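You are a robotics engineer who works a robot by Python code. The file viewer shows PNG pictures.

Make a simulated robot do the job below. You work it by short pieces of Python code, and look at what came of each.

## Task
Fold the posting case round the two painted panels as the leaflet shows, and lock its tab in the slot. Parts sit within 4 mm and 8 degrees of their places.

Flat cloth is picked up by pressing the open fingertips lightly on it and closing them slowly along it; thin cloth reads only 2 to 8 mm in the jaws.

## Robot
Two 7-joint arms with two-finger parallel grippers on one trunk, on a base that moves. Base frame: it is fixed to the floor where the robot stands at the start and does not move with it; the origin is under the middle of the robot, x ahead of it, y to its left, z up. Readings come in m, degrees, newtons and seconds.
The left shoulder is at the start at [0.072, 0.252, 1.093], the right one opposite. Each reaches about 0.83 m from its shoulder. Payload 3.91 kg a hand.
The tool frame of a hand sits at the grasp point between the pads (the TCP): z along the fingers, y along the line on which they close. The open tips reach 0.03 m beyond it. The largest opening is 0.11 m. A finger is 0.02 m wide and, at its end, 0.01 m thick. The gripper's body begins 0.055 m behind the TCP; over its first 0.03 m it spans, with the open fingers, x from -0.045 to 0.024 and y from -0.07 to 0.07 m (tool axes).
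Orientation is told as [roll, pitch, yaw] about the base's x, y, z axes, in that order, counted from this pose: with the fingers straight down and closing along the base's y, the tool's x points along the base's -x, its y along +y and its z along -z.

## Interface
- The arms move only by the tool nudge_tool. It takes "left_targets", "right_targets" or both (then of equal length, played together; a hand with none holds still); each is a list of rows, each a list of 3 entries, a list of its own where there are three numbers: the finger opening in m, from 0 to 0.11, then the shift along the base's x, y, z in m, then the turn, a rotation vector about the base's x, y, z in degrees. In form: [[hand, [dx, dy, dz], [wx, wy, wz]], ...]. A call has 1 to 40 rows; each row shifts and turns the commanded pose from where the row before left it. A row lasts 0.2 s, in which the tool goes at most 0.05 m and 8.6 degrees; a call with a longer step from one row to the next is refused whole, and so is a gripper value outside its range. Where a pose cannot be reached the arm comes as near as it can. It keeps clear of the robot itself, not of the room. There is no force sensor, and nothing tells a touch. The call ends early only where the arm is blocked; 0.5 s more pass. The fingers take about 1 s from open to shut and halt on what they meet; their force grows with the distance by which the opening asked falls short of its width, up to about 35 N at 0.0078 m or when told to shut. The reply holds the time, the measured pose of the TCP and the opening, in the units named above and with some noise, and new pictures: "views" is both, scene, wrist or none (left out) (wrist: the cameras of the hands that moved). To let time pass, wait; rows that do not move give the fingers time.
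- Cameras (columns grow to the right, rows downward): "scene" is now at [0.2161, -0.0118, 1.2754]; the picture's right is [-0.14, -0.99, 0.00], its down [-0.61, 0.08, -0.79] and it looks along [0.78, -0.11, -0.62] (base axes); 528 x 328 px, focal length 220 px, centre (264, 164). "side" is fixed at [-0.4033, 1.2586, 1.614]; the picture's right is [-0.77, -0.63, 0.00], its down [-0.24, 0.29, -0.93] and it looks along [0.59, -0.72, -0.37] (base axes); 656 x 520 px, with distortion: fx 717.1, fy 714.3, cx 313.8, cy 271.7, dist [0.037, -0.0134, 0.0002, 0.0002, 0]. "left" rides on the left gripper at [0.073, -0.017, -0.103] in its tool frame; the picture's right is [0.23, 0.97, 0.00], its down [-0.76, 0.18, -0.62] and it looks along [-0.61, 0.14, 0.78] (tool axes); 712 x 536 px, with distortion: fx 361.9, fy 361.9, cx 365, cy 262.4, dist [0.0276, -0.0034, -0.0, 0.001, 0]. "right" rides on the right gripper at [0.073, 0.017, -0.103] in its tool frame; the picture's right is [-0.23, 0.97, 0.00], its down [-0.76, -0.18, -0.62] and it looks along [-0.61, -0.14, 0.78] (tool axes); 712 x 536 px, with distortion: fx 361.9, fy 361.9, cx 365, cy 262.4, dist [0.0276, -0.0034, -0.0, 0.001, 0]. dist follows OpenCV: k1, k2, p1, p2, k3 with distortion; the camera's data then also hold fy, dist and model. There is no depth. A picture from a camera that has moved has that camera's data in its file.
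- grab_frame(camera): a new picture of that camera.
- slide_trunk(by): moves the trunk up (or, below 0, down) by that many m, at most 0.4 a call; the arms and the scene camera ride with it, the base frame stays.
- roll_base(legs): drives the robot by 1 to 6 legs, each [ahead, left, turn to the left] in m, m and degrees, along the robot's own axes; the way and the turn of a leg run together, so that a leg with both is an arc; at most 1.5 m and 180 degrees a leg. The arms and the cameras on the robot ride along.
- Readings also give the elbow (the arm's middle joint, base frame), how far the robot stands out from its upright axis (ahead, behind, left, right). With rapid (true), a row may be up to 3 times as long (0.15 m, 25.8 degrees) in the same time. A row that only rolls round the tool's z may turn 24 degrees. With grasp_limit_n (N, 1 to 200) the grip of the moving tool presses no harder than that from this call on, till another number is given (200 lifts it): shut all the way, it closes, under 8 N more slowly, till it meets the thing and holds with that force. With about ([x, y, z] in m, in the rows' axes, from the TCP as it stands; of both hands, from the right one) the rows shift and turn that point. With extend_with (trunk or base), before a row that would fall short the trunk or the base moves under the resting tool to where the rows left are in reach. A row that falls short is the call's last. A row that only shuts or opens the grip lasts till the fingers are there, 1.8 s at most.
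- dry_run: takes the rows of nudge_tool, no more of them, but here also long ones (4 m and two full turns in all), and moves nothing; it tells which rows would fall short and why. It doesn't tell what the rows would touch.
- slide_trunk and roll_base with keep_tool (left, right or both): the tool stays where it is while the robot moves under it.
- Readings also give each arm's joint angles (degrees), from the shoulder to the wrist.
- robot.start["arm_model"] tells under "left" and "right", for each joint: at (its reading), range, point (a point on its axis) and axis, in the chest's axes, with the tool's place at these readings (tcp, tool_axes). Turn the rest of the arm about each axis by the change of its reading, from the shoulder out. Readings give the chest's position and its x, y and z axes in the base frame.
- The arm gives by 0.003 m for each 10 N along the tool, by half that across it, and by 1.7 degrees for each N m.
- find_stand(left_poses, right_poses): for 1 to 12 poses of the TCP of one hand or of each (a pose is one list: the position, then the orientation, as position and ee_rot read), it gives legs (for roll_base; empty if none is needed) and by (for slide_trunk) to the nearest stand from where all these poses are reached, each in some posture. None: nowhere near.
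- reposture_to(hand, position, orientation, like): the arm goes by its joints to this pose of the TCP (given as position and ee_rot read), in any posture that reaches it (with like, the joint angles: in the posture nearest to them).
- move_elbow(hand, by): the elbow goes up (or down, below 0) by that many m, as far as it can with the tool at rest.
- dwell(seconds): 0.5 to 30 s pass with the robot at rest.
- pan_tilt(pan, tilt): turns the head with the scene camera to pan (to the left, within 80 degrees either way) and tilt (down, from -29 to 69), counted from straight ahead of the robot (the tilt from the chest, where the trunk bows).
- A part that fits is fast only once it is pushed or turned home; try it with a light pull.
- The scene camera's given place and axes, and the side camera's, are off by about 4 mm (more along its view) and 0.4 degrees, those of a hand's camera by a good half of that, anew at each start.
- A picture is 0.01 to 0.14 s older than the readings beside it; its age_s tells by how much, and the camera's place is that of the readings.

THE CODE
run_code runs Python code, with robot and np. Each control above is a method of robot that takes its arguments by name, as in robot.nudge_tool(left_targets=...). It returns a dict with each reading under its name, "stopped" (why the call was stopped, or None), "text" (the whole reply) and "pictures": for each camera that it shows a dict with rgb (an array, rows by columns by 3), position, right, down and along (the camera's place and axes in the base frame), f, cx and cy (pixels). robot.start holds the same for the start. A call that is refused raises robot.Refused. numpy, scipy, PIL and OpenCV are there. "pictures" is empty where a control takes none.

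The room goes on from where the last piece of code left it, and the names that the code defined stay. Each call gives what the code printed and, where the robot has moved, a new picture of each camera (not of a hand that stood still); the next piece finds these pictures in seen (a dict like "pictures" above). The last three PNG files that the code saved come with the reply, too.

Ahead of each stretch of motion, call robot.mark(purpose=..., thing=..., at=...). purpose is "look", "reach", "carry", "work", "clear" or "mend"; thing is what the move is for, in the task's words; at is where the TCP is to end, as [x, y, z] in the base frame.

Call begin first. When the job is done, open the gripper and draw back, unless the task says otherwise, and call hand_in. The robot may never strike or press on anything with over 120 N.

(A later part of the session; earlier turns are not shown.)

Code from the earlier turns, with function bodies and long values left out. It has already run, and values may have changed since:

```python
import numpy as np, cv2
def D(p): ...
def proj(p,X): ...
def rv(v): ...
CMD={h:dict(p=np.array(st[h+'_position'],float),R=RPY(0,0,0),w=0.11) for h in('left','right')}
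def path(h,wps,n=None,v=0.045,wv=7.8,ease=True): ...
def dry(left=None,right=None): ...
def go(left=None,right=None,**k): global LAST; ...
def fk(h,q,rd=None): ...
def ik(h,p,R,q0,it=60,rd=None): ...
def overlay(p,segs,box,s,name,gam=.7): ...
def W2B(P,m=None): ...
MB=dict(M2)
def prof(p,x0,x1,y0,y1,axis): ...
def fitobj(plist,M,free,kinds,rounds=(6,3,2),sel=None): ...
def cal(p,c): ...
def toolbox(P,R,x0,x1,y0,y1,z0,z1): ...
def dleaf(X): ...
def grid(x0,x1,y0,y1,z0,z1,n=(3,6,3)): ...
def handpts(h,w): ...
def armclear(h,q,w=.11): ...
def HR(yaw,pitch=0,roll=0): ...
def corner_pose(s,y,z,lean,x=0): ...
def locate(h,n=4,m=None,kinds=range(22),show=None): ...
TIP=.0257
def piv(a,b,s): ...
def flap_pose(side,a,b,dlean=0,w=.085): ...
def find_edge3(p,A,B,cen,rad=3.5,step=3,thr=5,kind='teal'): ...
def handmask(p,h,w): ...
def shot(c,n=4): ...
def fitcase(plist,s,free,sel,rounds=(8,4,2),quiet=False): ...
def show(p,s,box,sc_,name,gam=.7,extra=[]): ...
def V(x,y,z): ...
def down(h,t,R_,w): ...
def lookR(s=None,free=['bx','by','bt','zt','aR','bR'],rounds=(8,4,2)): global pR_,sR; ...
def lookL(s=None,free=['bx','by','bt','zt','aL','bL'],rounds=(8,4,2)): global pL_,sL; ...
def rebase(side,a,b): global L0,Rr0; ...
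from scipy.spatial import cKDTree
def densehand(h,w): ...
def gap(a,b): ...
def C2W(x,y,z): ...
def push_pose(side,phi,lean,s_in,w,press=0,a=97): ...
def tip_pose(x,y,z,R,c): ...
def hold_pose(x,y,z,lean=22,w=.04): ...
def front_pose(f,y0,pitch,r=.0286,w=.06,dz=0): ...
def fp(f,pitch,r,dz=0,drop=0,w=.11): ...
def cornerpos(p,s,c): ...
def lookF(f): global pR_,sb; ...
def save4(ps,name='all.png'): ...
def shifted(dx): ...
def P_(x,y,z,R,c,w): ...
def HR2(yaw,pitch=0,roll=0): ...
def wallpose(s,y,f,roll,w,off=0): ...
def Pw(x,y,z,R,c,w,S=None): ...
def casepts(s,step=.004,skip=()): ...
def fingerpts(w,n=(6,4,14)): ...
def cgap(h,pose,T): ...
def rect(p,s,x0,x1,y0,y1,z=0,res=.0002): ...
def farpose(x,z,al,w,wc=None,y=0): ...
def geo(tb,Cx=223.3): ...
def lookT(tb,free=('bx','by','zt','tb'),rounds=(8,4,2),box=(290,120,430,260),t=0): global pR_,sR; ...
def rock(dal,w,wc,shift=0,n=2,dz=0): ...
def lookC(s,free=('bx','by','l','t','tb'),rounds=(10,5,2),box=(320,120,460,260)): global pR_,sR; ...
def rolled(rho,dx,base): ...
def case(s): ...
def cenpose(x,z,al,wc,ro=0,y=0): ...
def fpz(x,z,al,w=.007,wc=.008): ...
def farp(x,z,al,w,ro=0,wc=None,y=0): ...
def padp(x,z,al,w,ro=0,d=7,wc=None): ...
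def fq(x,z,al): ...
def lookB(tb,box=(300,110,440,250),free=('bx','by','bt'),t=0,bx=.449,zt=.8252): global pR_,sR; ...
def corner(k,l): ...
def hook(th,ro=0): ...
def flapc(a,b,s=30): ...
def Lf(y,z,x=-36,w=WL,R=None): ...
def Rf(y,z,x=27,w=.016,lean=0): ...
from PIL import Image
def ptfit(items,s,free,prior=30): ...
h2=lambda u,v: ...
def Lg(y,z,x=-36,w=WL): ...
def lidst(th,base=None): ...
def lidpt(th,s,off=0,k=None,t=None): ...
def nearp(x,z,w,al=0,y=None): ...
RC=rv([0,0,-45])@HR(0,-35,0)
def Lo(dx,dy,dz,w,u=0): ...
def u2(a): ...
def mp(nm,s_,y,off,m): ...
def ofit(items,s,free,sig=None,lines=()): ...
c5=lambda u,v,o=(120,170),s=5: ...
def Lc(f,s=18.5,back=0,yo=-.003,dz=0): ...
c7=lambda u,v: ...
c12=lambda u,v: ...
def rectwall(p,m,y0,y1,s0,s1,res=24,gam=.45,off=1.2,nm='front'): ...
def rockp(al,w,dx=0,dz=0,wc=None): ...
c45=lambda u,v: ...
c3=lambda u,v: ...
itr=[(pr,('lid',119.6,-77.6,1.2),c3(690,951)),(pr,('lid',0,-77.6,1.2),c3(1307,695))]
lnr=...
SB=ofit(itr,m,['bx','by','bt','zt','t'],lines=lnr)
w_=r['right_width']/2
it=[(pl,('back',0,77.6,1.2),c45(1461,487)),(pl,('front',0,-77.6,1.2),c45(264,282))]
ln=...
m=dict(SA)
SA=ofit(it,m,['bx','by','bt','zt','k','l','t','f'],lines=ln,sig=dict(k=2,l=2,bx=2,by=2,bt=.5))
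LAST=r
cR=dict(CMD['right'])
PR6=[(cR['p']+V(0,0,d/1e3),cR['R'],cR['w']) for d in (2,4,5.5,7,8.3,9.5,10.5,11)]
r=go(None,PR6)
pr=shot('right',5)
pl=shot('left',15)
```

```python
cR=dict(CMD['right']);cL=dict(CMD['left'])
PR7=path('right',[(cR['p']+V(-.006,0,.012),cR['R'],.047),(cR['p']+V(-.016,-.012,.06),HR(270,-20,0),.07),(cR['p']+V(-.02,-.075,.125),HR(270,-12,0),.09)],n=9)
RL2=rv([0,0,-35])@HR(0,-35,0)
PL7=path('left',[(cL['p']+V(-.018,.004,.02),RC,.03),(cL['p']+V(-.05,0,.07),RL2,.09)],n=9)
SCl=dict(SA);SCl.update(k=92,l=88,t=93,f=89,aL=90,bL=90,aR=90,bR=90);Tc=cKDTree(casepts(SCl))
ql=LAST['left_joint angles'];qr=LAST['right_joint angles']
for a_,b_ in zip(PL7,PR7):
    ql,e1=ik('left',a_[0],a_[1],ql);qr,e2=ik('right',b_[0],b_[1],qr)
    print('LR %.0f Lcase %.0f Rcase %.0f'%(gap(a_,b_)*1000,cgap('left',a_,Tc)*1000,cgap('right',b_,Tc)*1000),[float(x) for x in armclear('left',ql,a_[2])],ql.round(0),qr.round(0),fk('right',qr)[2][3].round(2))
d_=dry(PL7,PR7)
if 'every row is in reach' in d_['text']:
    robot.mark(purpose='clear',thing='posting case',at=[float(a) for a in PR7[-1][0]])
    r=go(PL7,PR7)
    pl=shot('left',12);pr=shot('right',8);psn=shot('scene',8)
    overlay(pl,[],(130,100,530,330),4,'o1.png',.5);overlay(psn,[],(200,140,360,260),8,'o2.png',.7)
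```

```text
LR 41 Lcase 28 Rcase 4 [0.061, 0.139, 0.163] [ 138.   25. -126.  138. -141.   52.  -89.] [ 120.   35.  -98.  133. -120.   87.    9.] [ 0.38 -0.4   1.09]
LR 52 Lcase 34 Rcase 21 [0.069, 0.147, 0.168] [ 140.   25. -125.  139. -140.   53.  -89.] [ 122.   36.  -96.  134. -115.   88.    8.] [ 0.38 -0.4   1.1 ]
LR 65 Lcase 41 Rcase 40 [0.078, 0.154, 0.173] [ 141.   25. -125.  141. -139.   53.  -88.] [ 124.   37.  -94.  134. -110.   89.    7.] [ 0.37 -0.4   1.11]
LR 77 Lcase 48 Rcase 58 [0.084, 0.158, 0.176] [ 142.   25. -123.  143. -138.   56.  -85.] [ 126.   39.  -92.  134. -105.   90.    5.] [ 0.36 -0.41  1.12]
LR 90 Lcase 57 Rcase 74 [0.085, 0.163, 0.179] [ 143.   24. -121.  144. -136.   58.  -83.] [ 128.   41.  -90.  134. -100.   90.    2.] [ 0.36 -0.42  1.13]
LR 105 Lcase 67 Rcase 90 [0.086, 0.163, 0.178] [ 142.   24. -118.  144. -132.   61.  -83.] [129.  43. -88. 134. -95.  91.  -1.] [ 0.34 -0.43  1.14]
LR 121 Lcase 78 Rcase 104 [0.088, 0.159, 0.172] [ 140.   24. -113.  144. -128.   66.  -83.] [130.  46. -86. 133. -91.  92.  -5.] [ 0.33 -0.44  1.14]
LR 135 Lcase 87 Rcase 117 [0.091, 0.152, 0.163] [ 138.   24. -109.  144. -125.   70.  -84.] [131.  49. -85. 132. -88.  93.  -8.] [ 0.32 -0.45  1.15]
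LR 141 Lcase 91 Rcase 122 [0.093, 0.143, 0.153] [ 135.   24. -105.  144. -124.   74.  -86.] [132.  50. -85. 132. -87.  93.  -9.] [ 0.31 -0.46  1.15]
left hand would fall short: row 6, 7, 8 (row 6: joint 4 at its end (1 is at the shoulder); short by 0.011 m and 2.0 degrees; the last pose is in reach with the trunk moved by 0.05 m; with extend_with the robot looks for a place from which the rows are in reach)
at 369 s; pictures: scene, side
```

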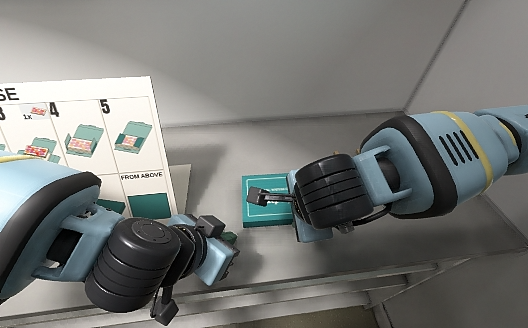

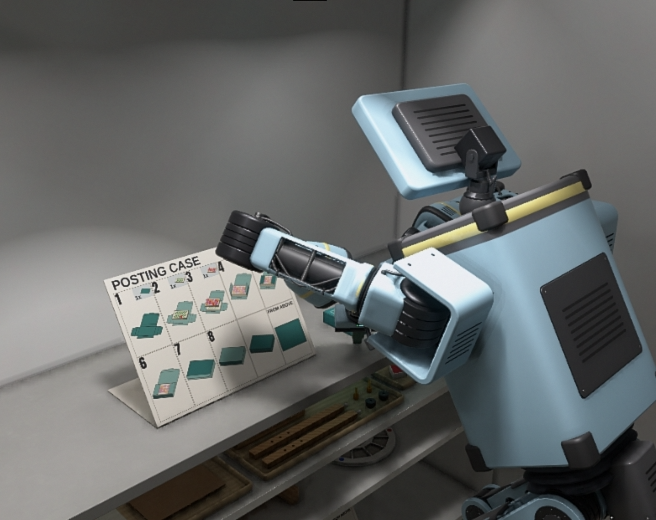

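```python
PR7=path('right',[(cR['p']+V(-.006,0,.012),cR['R'],.047),(cR['p']+V(-.011,-.008,.06),HR(270,-19,0),.07),(cR['p']+V(0,-.05,.135),HR(270,-10,0),.09)],n=9)
PL7=path('left',[(cL['p']+V(-.008,.002,.025),RC,.02),(cL['p']+V(-.015,0,.115),rv([0,0,-45])@HR(0,-28,0),.085)],n=9)
ql=LAST['left_joint angles'];qr=LAST['right_joint angles']
for a_,b_ in zip(PL7,PR7):
    ql,e1=ik('left',a_[0],a_[1],ql);qr,e2=ik('right',b_[0],b_[1],qr)
    print('LR %.0f Lcase %.0f Rcase %.0f'%(gap(a_,b_)*1000,cgap('left',a_,Tc)*1000,cgap('right',b_,Tc)*1000),[float(x) for x in armclear('left',ql,a_[2])],ql.round(0),qr.round(0),fk('right',qr)[2][3].round(2))
d_=dry(PL7,PR7)
if 'every row is in reach' in d_['text']:
    robot.mark(purpose='clear',thing='posting case',at=[float(a) for a in PR7[-1][0]])
    r=go(PL7,PR7)
    pl=shot('left',12);pr=shot('right',8);psn=shot('scene',8)
    overlay(pl,[],(130,30,530,330),4,'o1.png',.5);overlay(psn,[],(200,140,360,260),8,'o2.png',.7)
```

```text
LR 38 Lcase 26 Rcase 4 [0.062, 0.14, 0.166] [ 139.   25. -126.  138. -140.   51.  -89.] [ 120.   35.  -98.  133. -120.   87.    9.] [ 0.38 -0.4   1.09]
LR 44 Lcase 33 Rcase 19 [0.071, 0.151, 0.176] [ 141.   25. -125.  139. -138.   52.  -89.] [ 122.   36.  -96.  134. -115.   88.    8.] [ 0.38 -0.4   1.1 ]
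LR 49 Lcase 42 Rcase 37 [0.079, 0.161, 0.189] [ 145.   25. -124.  140. -133.   51.  -91.] [ 124.   37.  -94.  133. -109.   89.    6.] [ 0.37 -0.4   1.11]
LR 55 Lcase 53 Rcase 55 [0.086, 0.171, 0.203] [ 148.   25. -123.  140. -128.   49.  -93.] [ 126.   37.  -92.  132. -104.   90.    4.] [ 0.37 -0.41  1.12]
LR 62 Lcase 67 Rcase 72 [0.086, 0.181, 0.219] [ 151.   25. -122.  140. -122.   48.  -95.] [127.  39. -90. 131. -99.  90.   1.] [ 0.36 -0.41  1.13]
LR 71 Lcase 81 Rcase 89 [0.086, 0.192, 0.236] [ 155.   25. -121.  139. -115.   47.  -98.] [129.  40. -88. 129. -94.  91.  -2.] [ 0.36 -0.42  1.14]
LR 81 Lcase 95 Rcase 106 [0.088, 0.202, 0.253] [ 158.   25. -121.  138. -108.   46. -102.] [131.  42. -86. 127. -89.  93.  -6.] [ 0.35 -0.42  1.15]
LR 91 Lcase 107 Rcase 119 [0.089, 0.21, 0.265] [ 160.   25. -120.  138. -103.   45. -105.] [132.  43. -85. 126. -86.  94.  -9.] [ 0.34 -0.43  1.15]
LR 95 Lcase 112 Rcase 125 [0.089, 0.213, 0.27] [ 161.   25. -119.  137. -100.   45. -107.] [132.  44. -85. 125. -85.  95. -10.] [ 0.34 -0.43  1.15]
every row is in reach
left [0.4417, 0.0537, 0.9736] [-0.2, -28.0, -49.4] w 0.0852 err mm [-0.5 -3.7  1.1] deg [-0.1  0.1 -0.2] elbow [0.4341, 0.4096, 1.2487] q [152.4, 28.5, -110.0, 136.8, -100.6, 54.8, -109.9]
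right [0.4721, -0.1435, 1.0097] [10.0, 0.0, -94.3] w 0.0905 err mm [0.4 2.3 1.2] deg [-0. -0.  0.] elbow [0.3444, -0.4283, 1.1529] q [132.6, 43.2, -84.1, 124.7, -84.3, 95.1, -9.6]
t 371.3 stopped None out [0.488, 0.304, 0.457, 0.524] chest [0.1159, 0.0516, 1.1039]
at 371 s; pictures: scene, right, left, side, o1.png, o2.png
```

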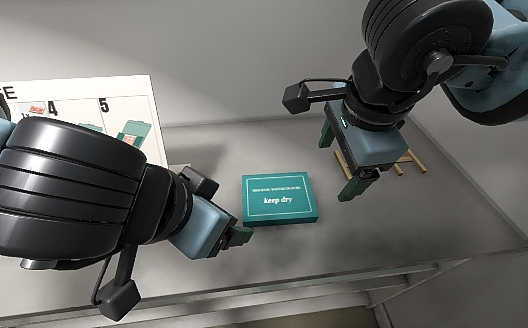

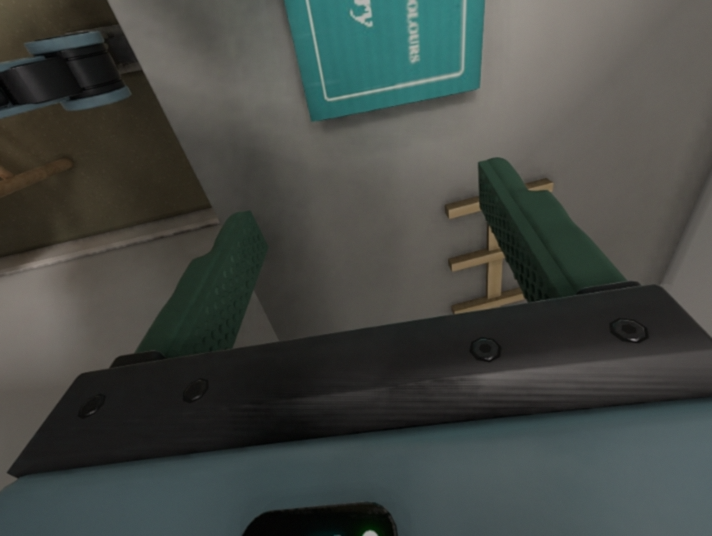

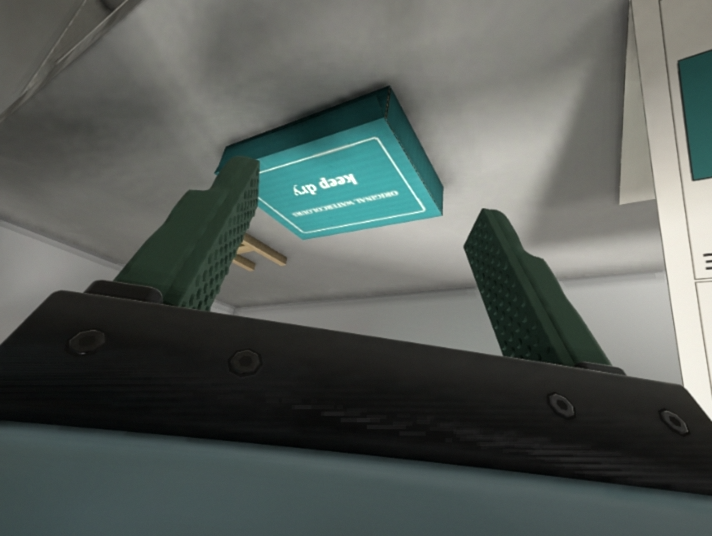

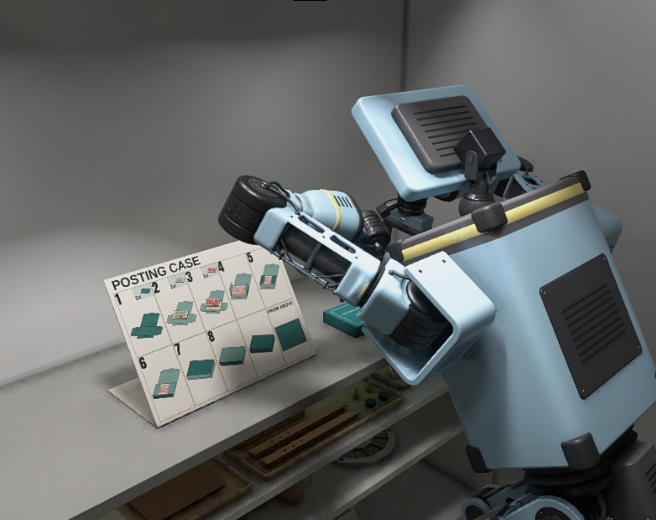

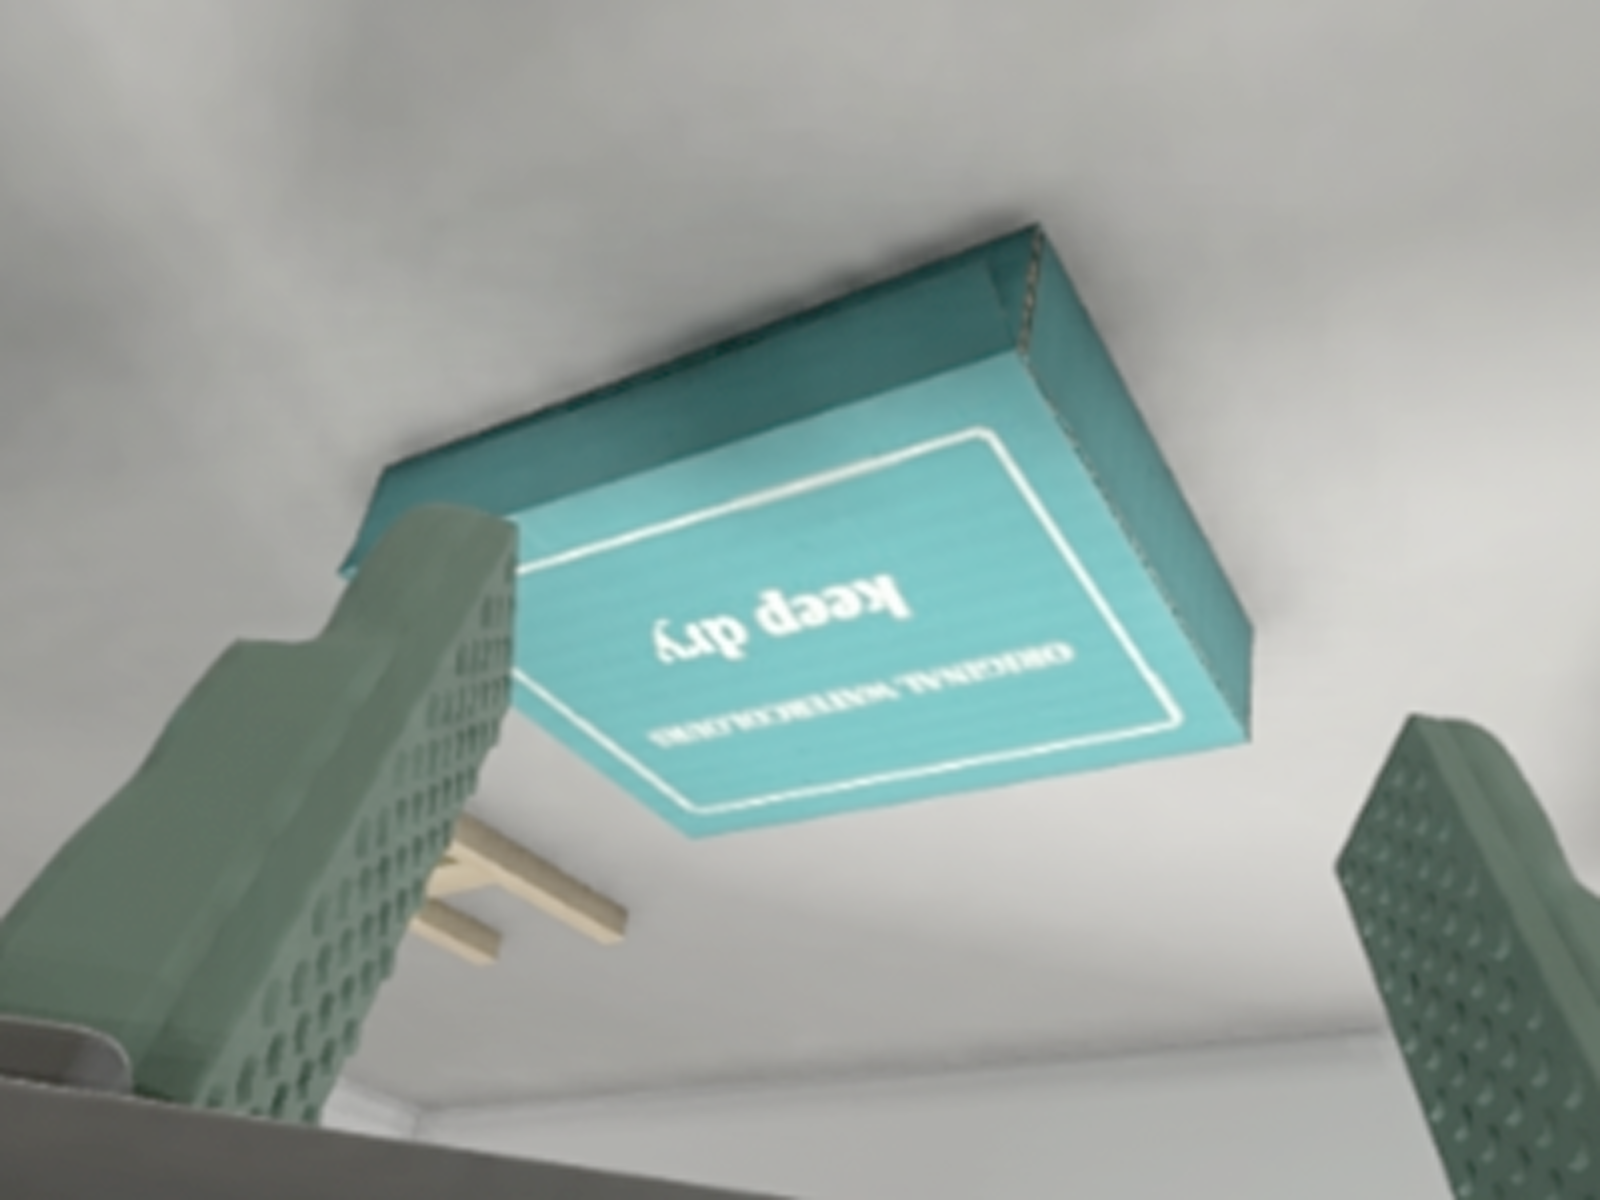

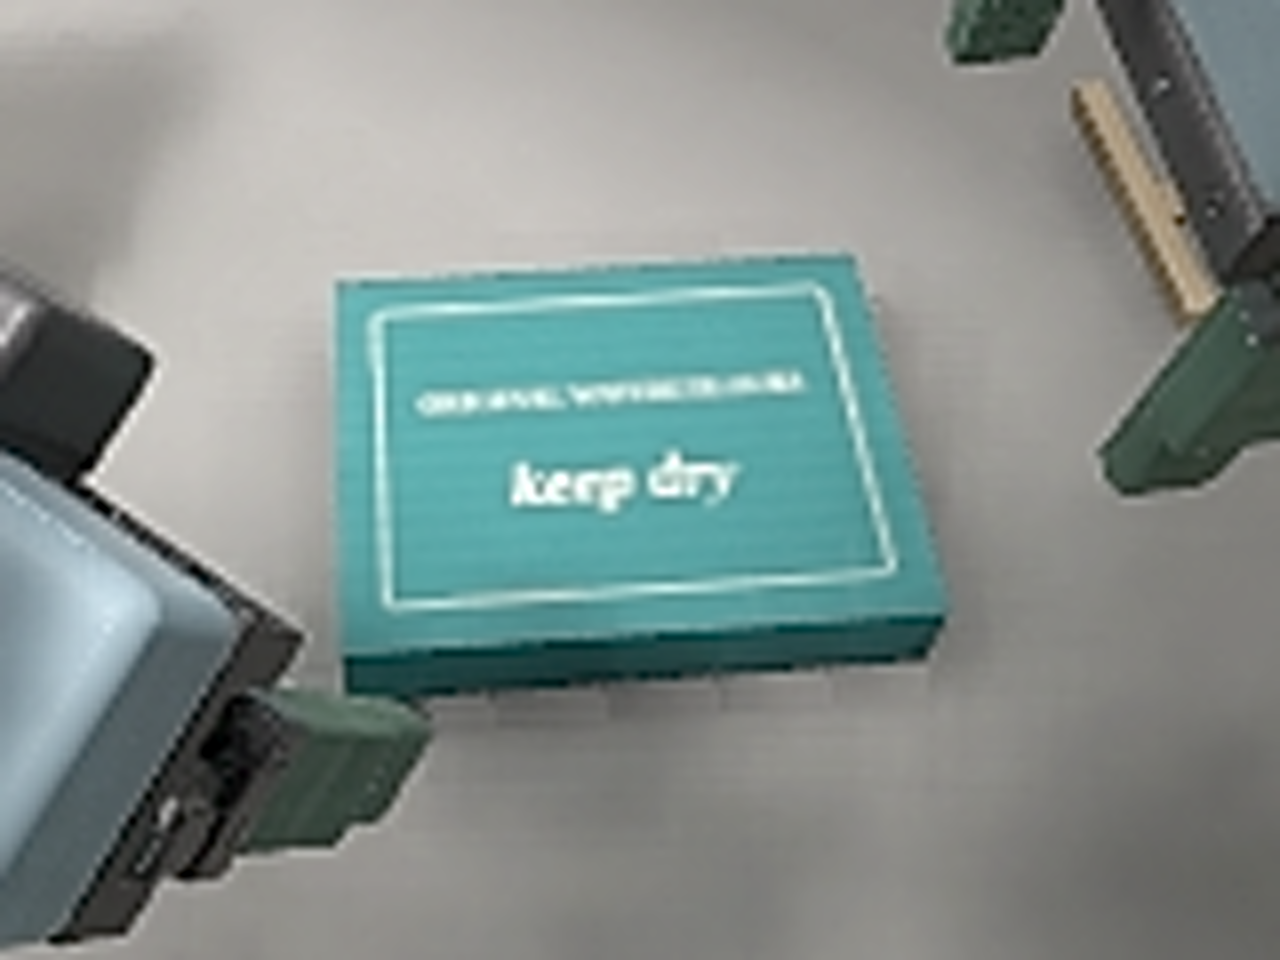

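```python
c4=lambda u,v:c5(u,v,(130,30),4)
it=[(pl,('front',0,-77.6,1.2),c4(385,467)),(pl,('front',0,77.6,1.2),c4(1036,225)),(pl,('tuck',22.7,69.8,1.2),c4(984,262)),(pl,('lid',119.6,77.6,1.2),c4(1016,350)),(pl,('lid',119.6,-77.6,1.2),c4(338,572)),(pl,('lid',0,77.6,1.2),c4(1249,742)),(pl,('back',0,77.6,1.2),c4(1254,627)),(pl,('lid',0,-77.6,1.2),c4(692,839))]
SF2=ofit(it,dict(SCl),['bx','by','bt','zt','k','l','t'])
print('start pose of blank',{k:MB[k] for k in('bx','by','bt')})
plB=pl
r=robot.dwell(seconds=10);LAST=r
pl=shot('left',12)
A=plB['rgb'][70:250,200:460];B=pl['rgb'][70:250,200:460]
gA=cv2.cvtColor(A,cv2.COLOR_RGB2GRAY).astype(np.float32);gB=cv2.cvtColor(B,cv2.COLOR_RGB2GRAY).astype(np.float32)
print('shift',cv2.phaseCorrelate(gA,gB))
im=np.hstack([A[:110,60:230],B[:110,60:230]]);im=(255*np.clip(im/160.,0,1)**.6).astype('uint8')
Image.fromarray(cv2.resize(im,None,fx=5,fy=5,interpolation=cv2.INTER_CUBIC)).save('o1.png')
s0=robot.start['pictures']['side']['rgb'];s1=shot('side',4)['rgb']
Image.fromarray(cv2.resize(np.hstack([s0[190:450,80:420],s1[190:450,80:420]]),None,fx=2.4,fy=2.4,interpolation=cv2.INTER_CUBIC)).save('o2.png')
p0=cal(robot.start['pictures']['scene'],'scene');p1=shot('scene',6)
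def top(p):
    xs=np.arange(.85,.35,-.001);ys=np.arange(.1,-.6,-.001);X=np.stack(np.broadcast_arrays(xs[:,None],ys[None,:],.83),-1)
    uv=proj(p,X.reshape(-1,3)).reshape(len(xs),len(ys),2).astype(np.float32);return cv2.remap(p['rgb'],uv[...,0],uv[...,1],cv2.INTER_CUBIC)
Image.fromarray(np.hstack([top(p0),top(psn if False else p1)])).save('o3.png')
```

```text
res [ 0.6 -0.5 -0.1 -0.8  0.5 -0.3 -0.8  0.1  0.3  0.3 -0.4  0.1  0.   1.5 -0.1  0.1]
{'bx': (535.6, 0.4), 'by': (-70.3, 0.3), 'bt': (-9.4, 0.1), 'zt': (821.8, 0.4), 'k': (92.6, 0.7), 'l': (87.6, 0.9), 't': (95.3, 1.1)}
tuck hinge [-62.3  -0.   29.6] tab tip [-50.2  -0.    9.3]
start pose of blank {'bx': np.float64(0.5411509456616386), 'by': np.float64(-0.06369930694021178), 'bt': np.float64(-0.08537422719640238)}
shift ((0.057202572224611004, 0.15399994819348706), 0.9822897407939896)
at 381 s; pictures: scene, side, o1.png, o2.png, o3.png
```

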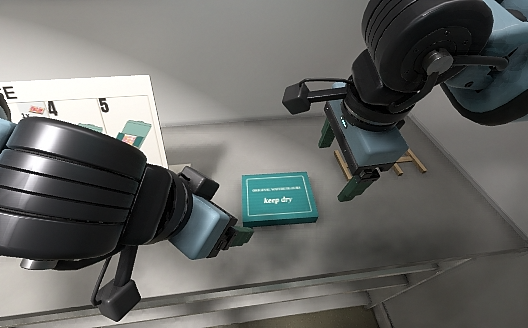

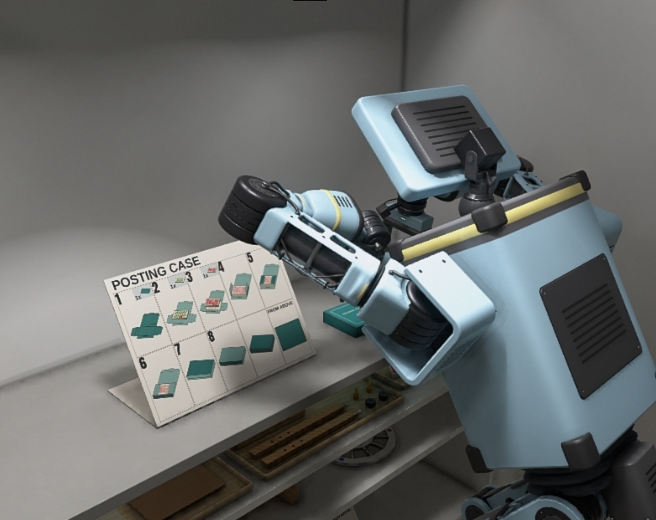

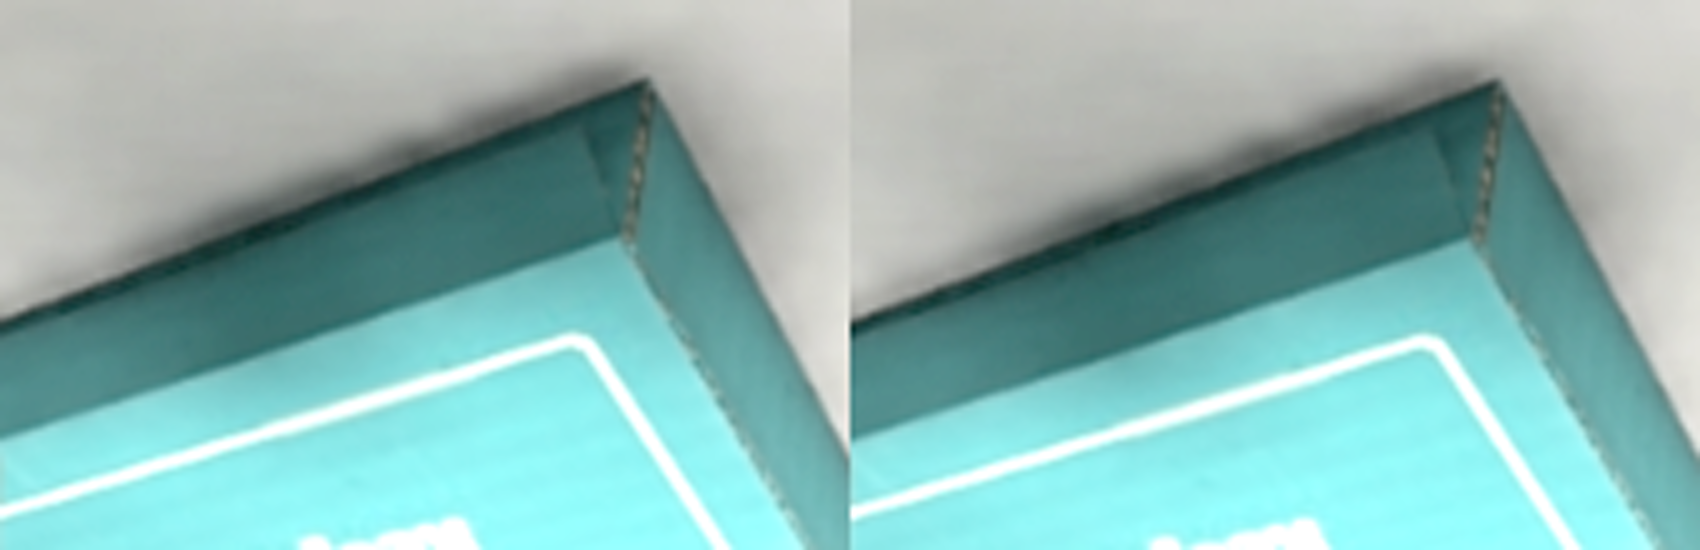

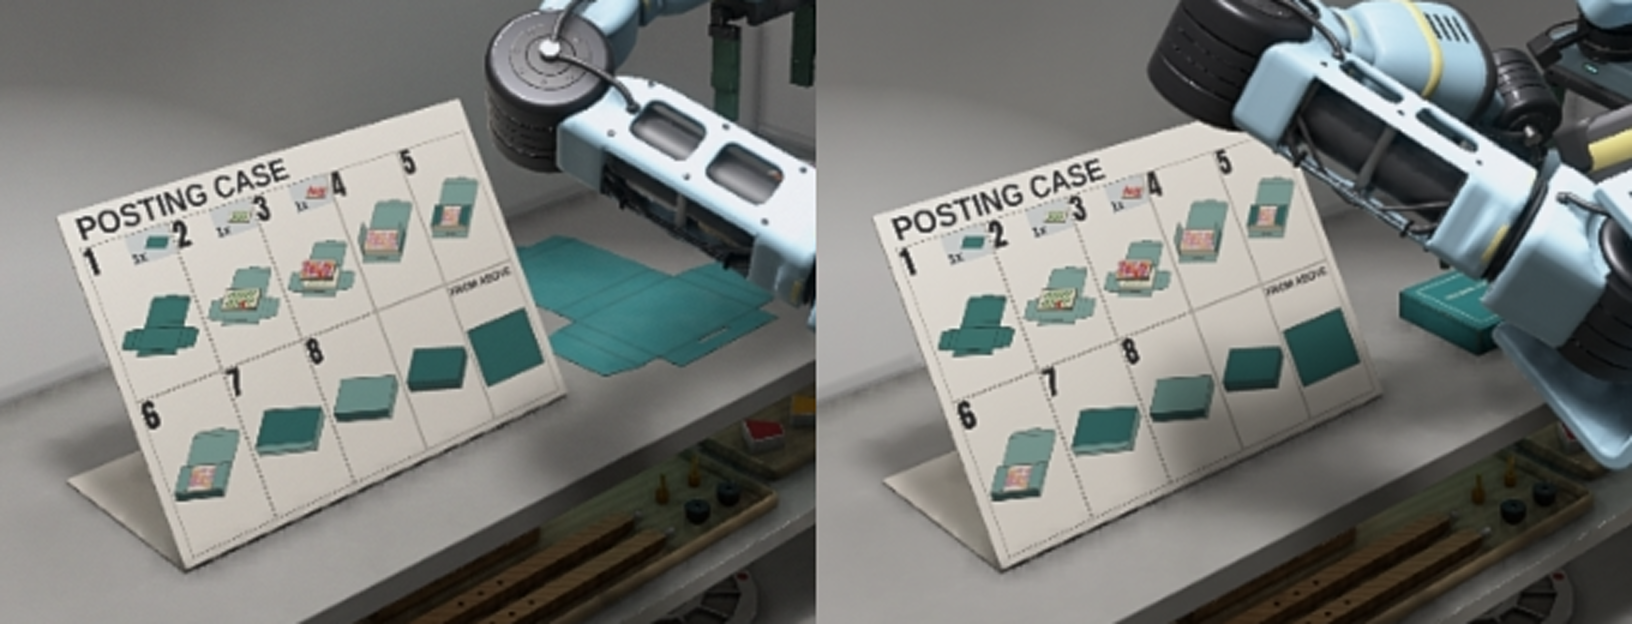

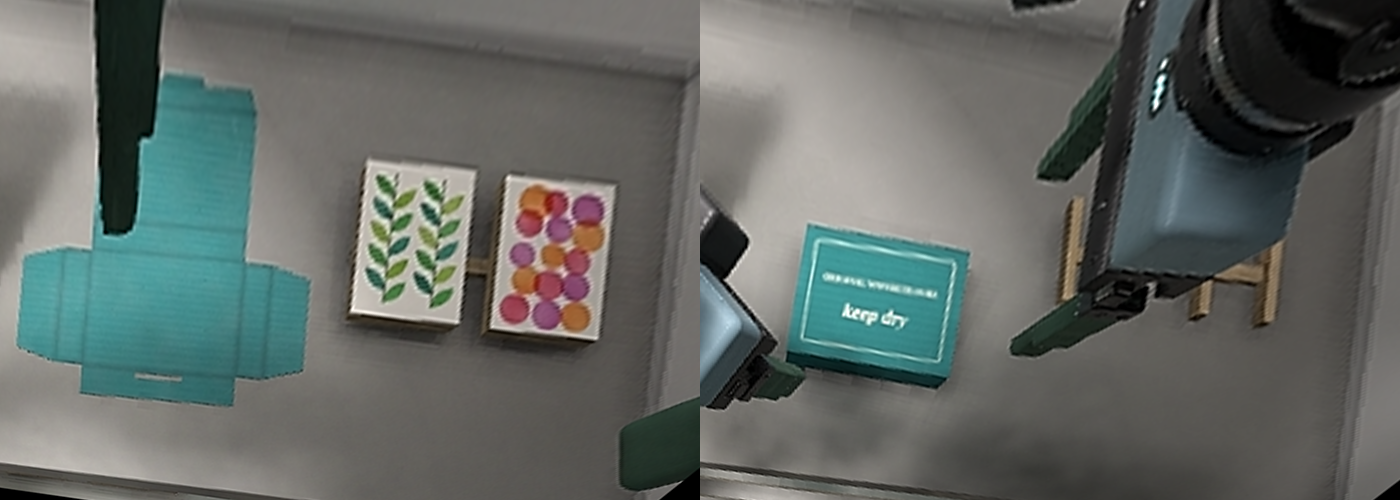

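Request:
hand_in()

```text
Handed in.
```

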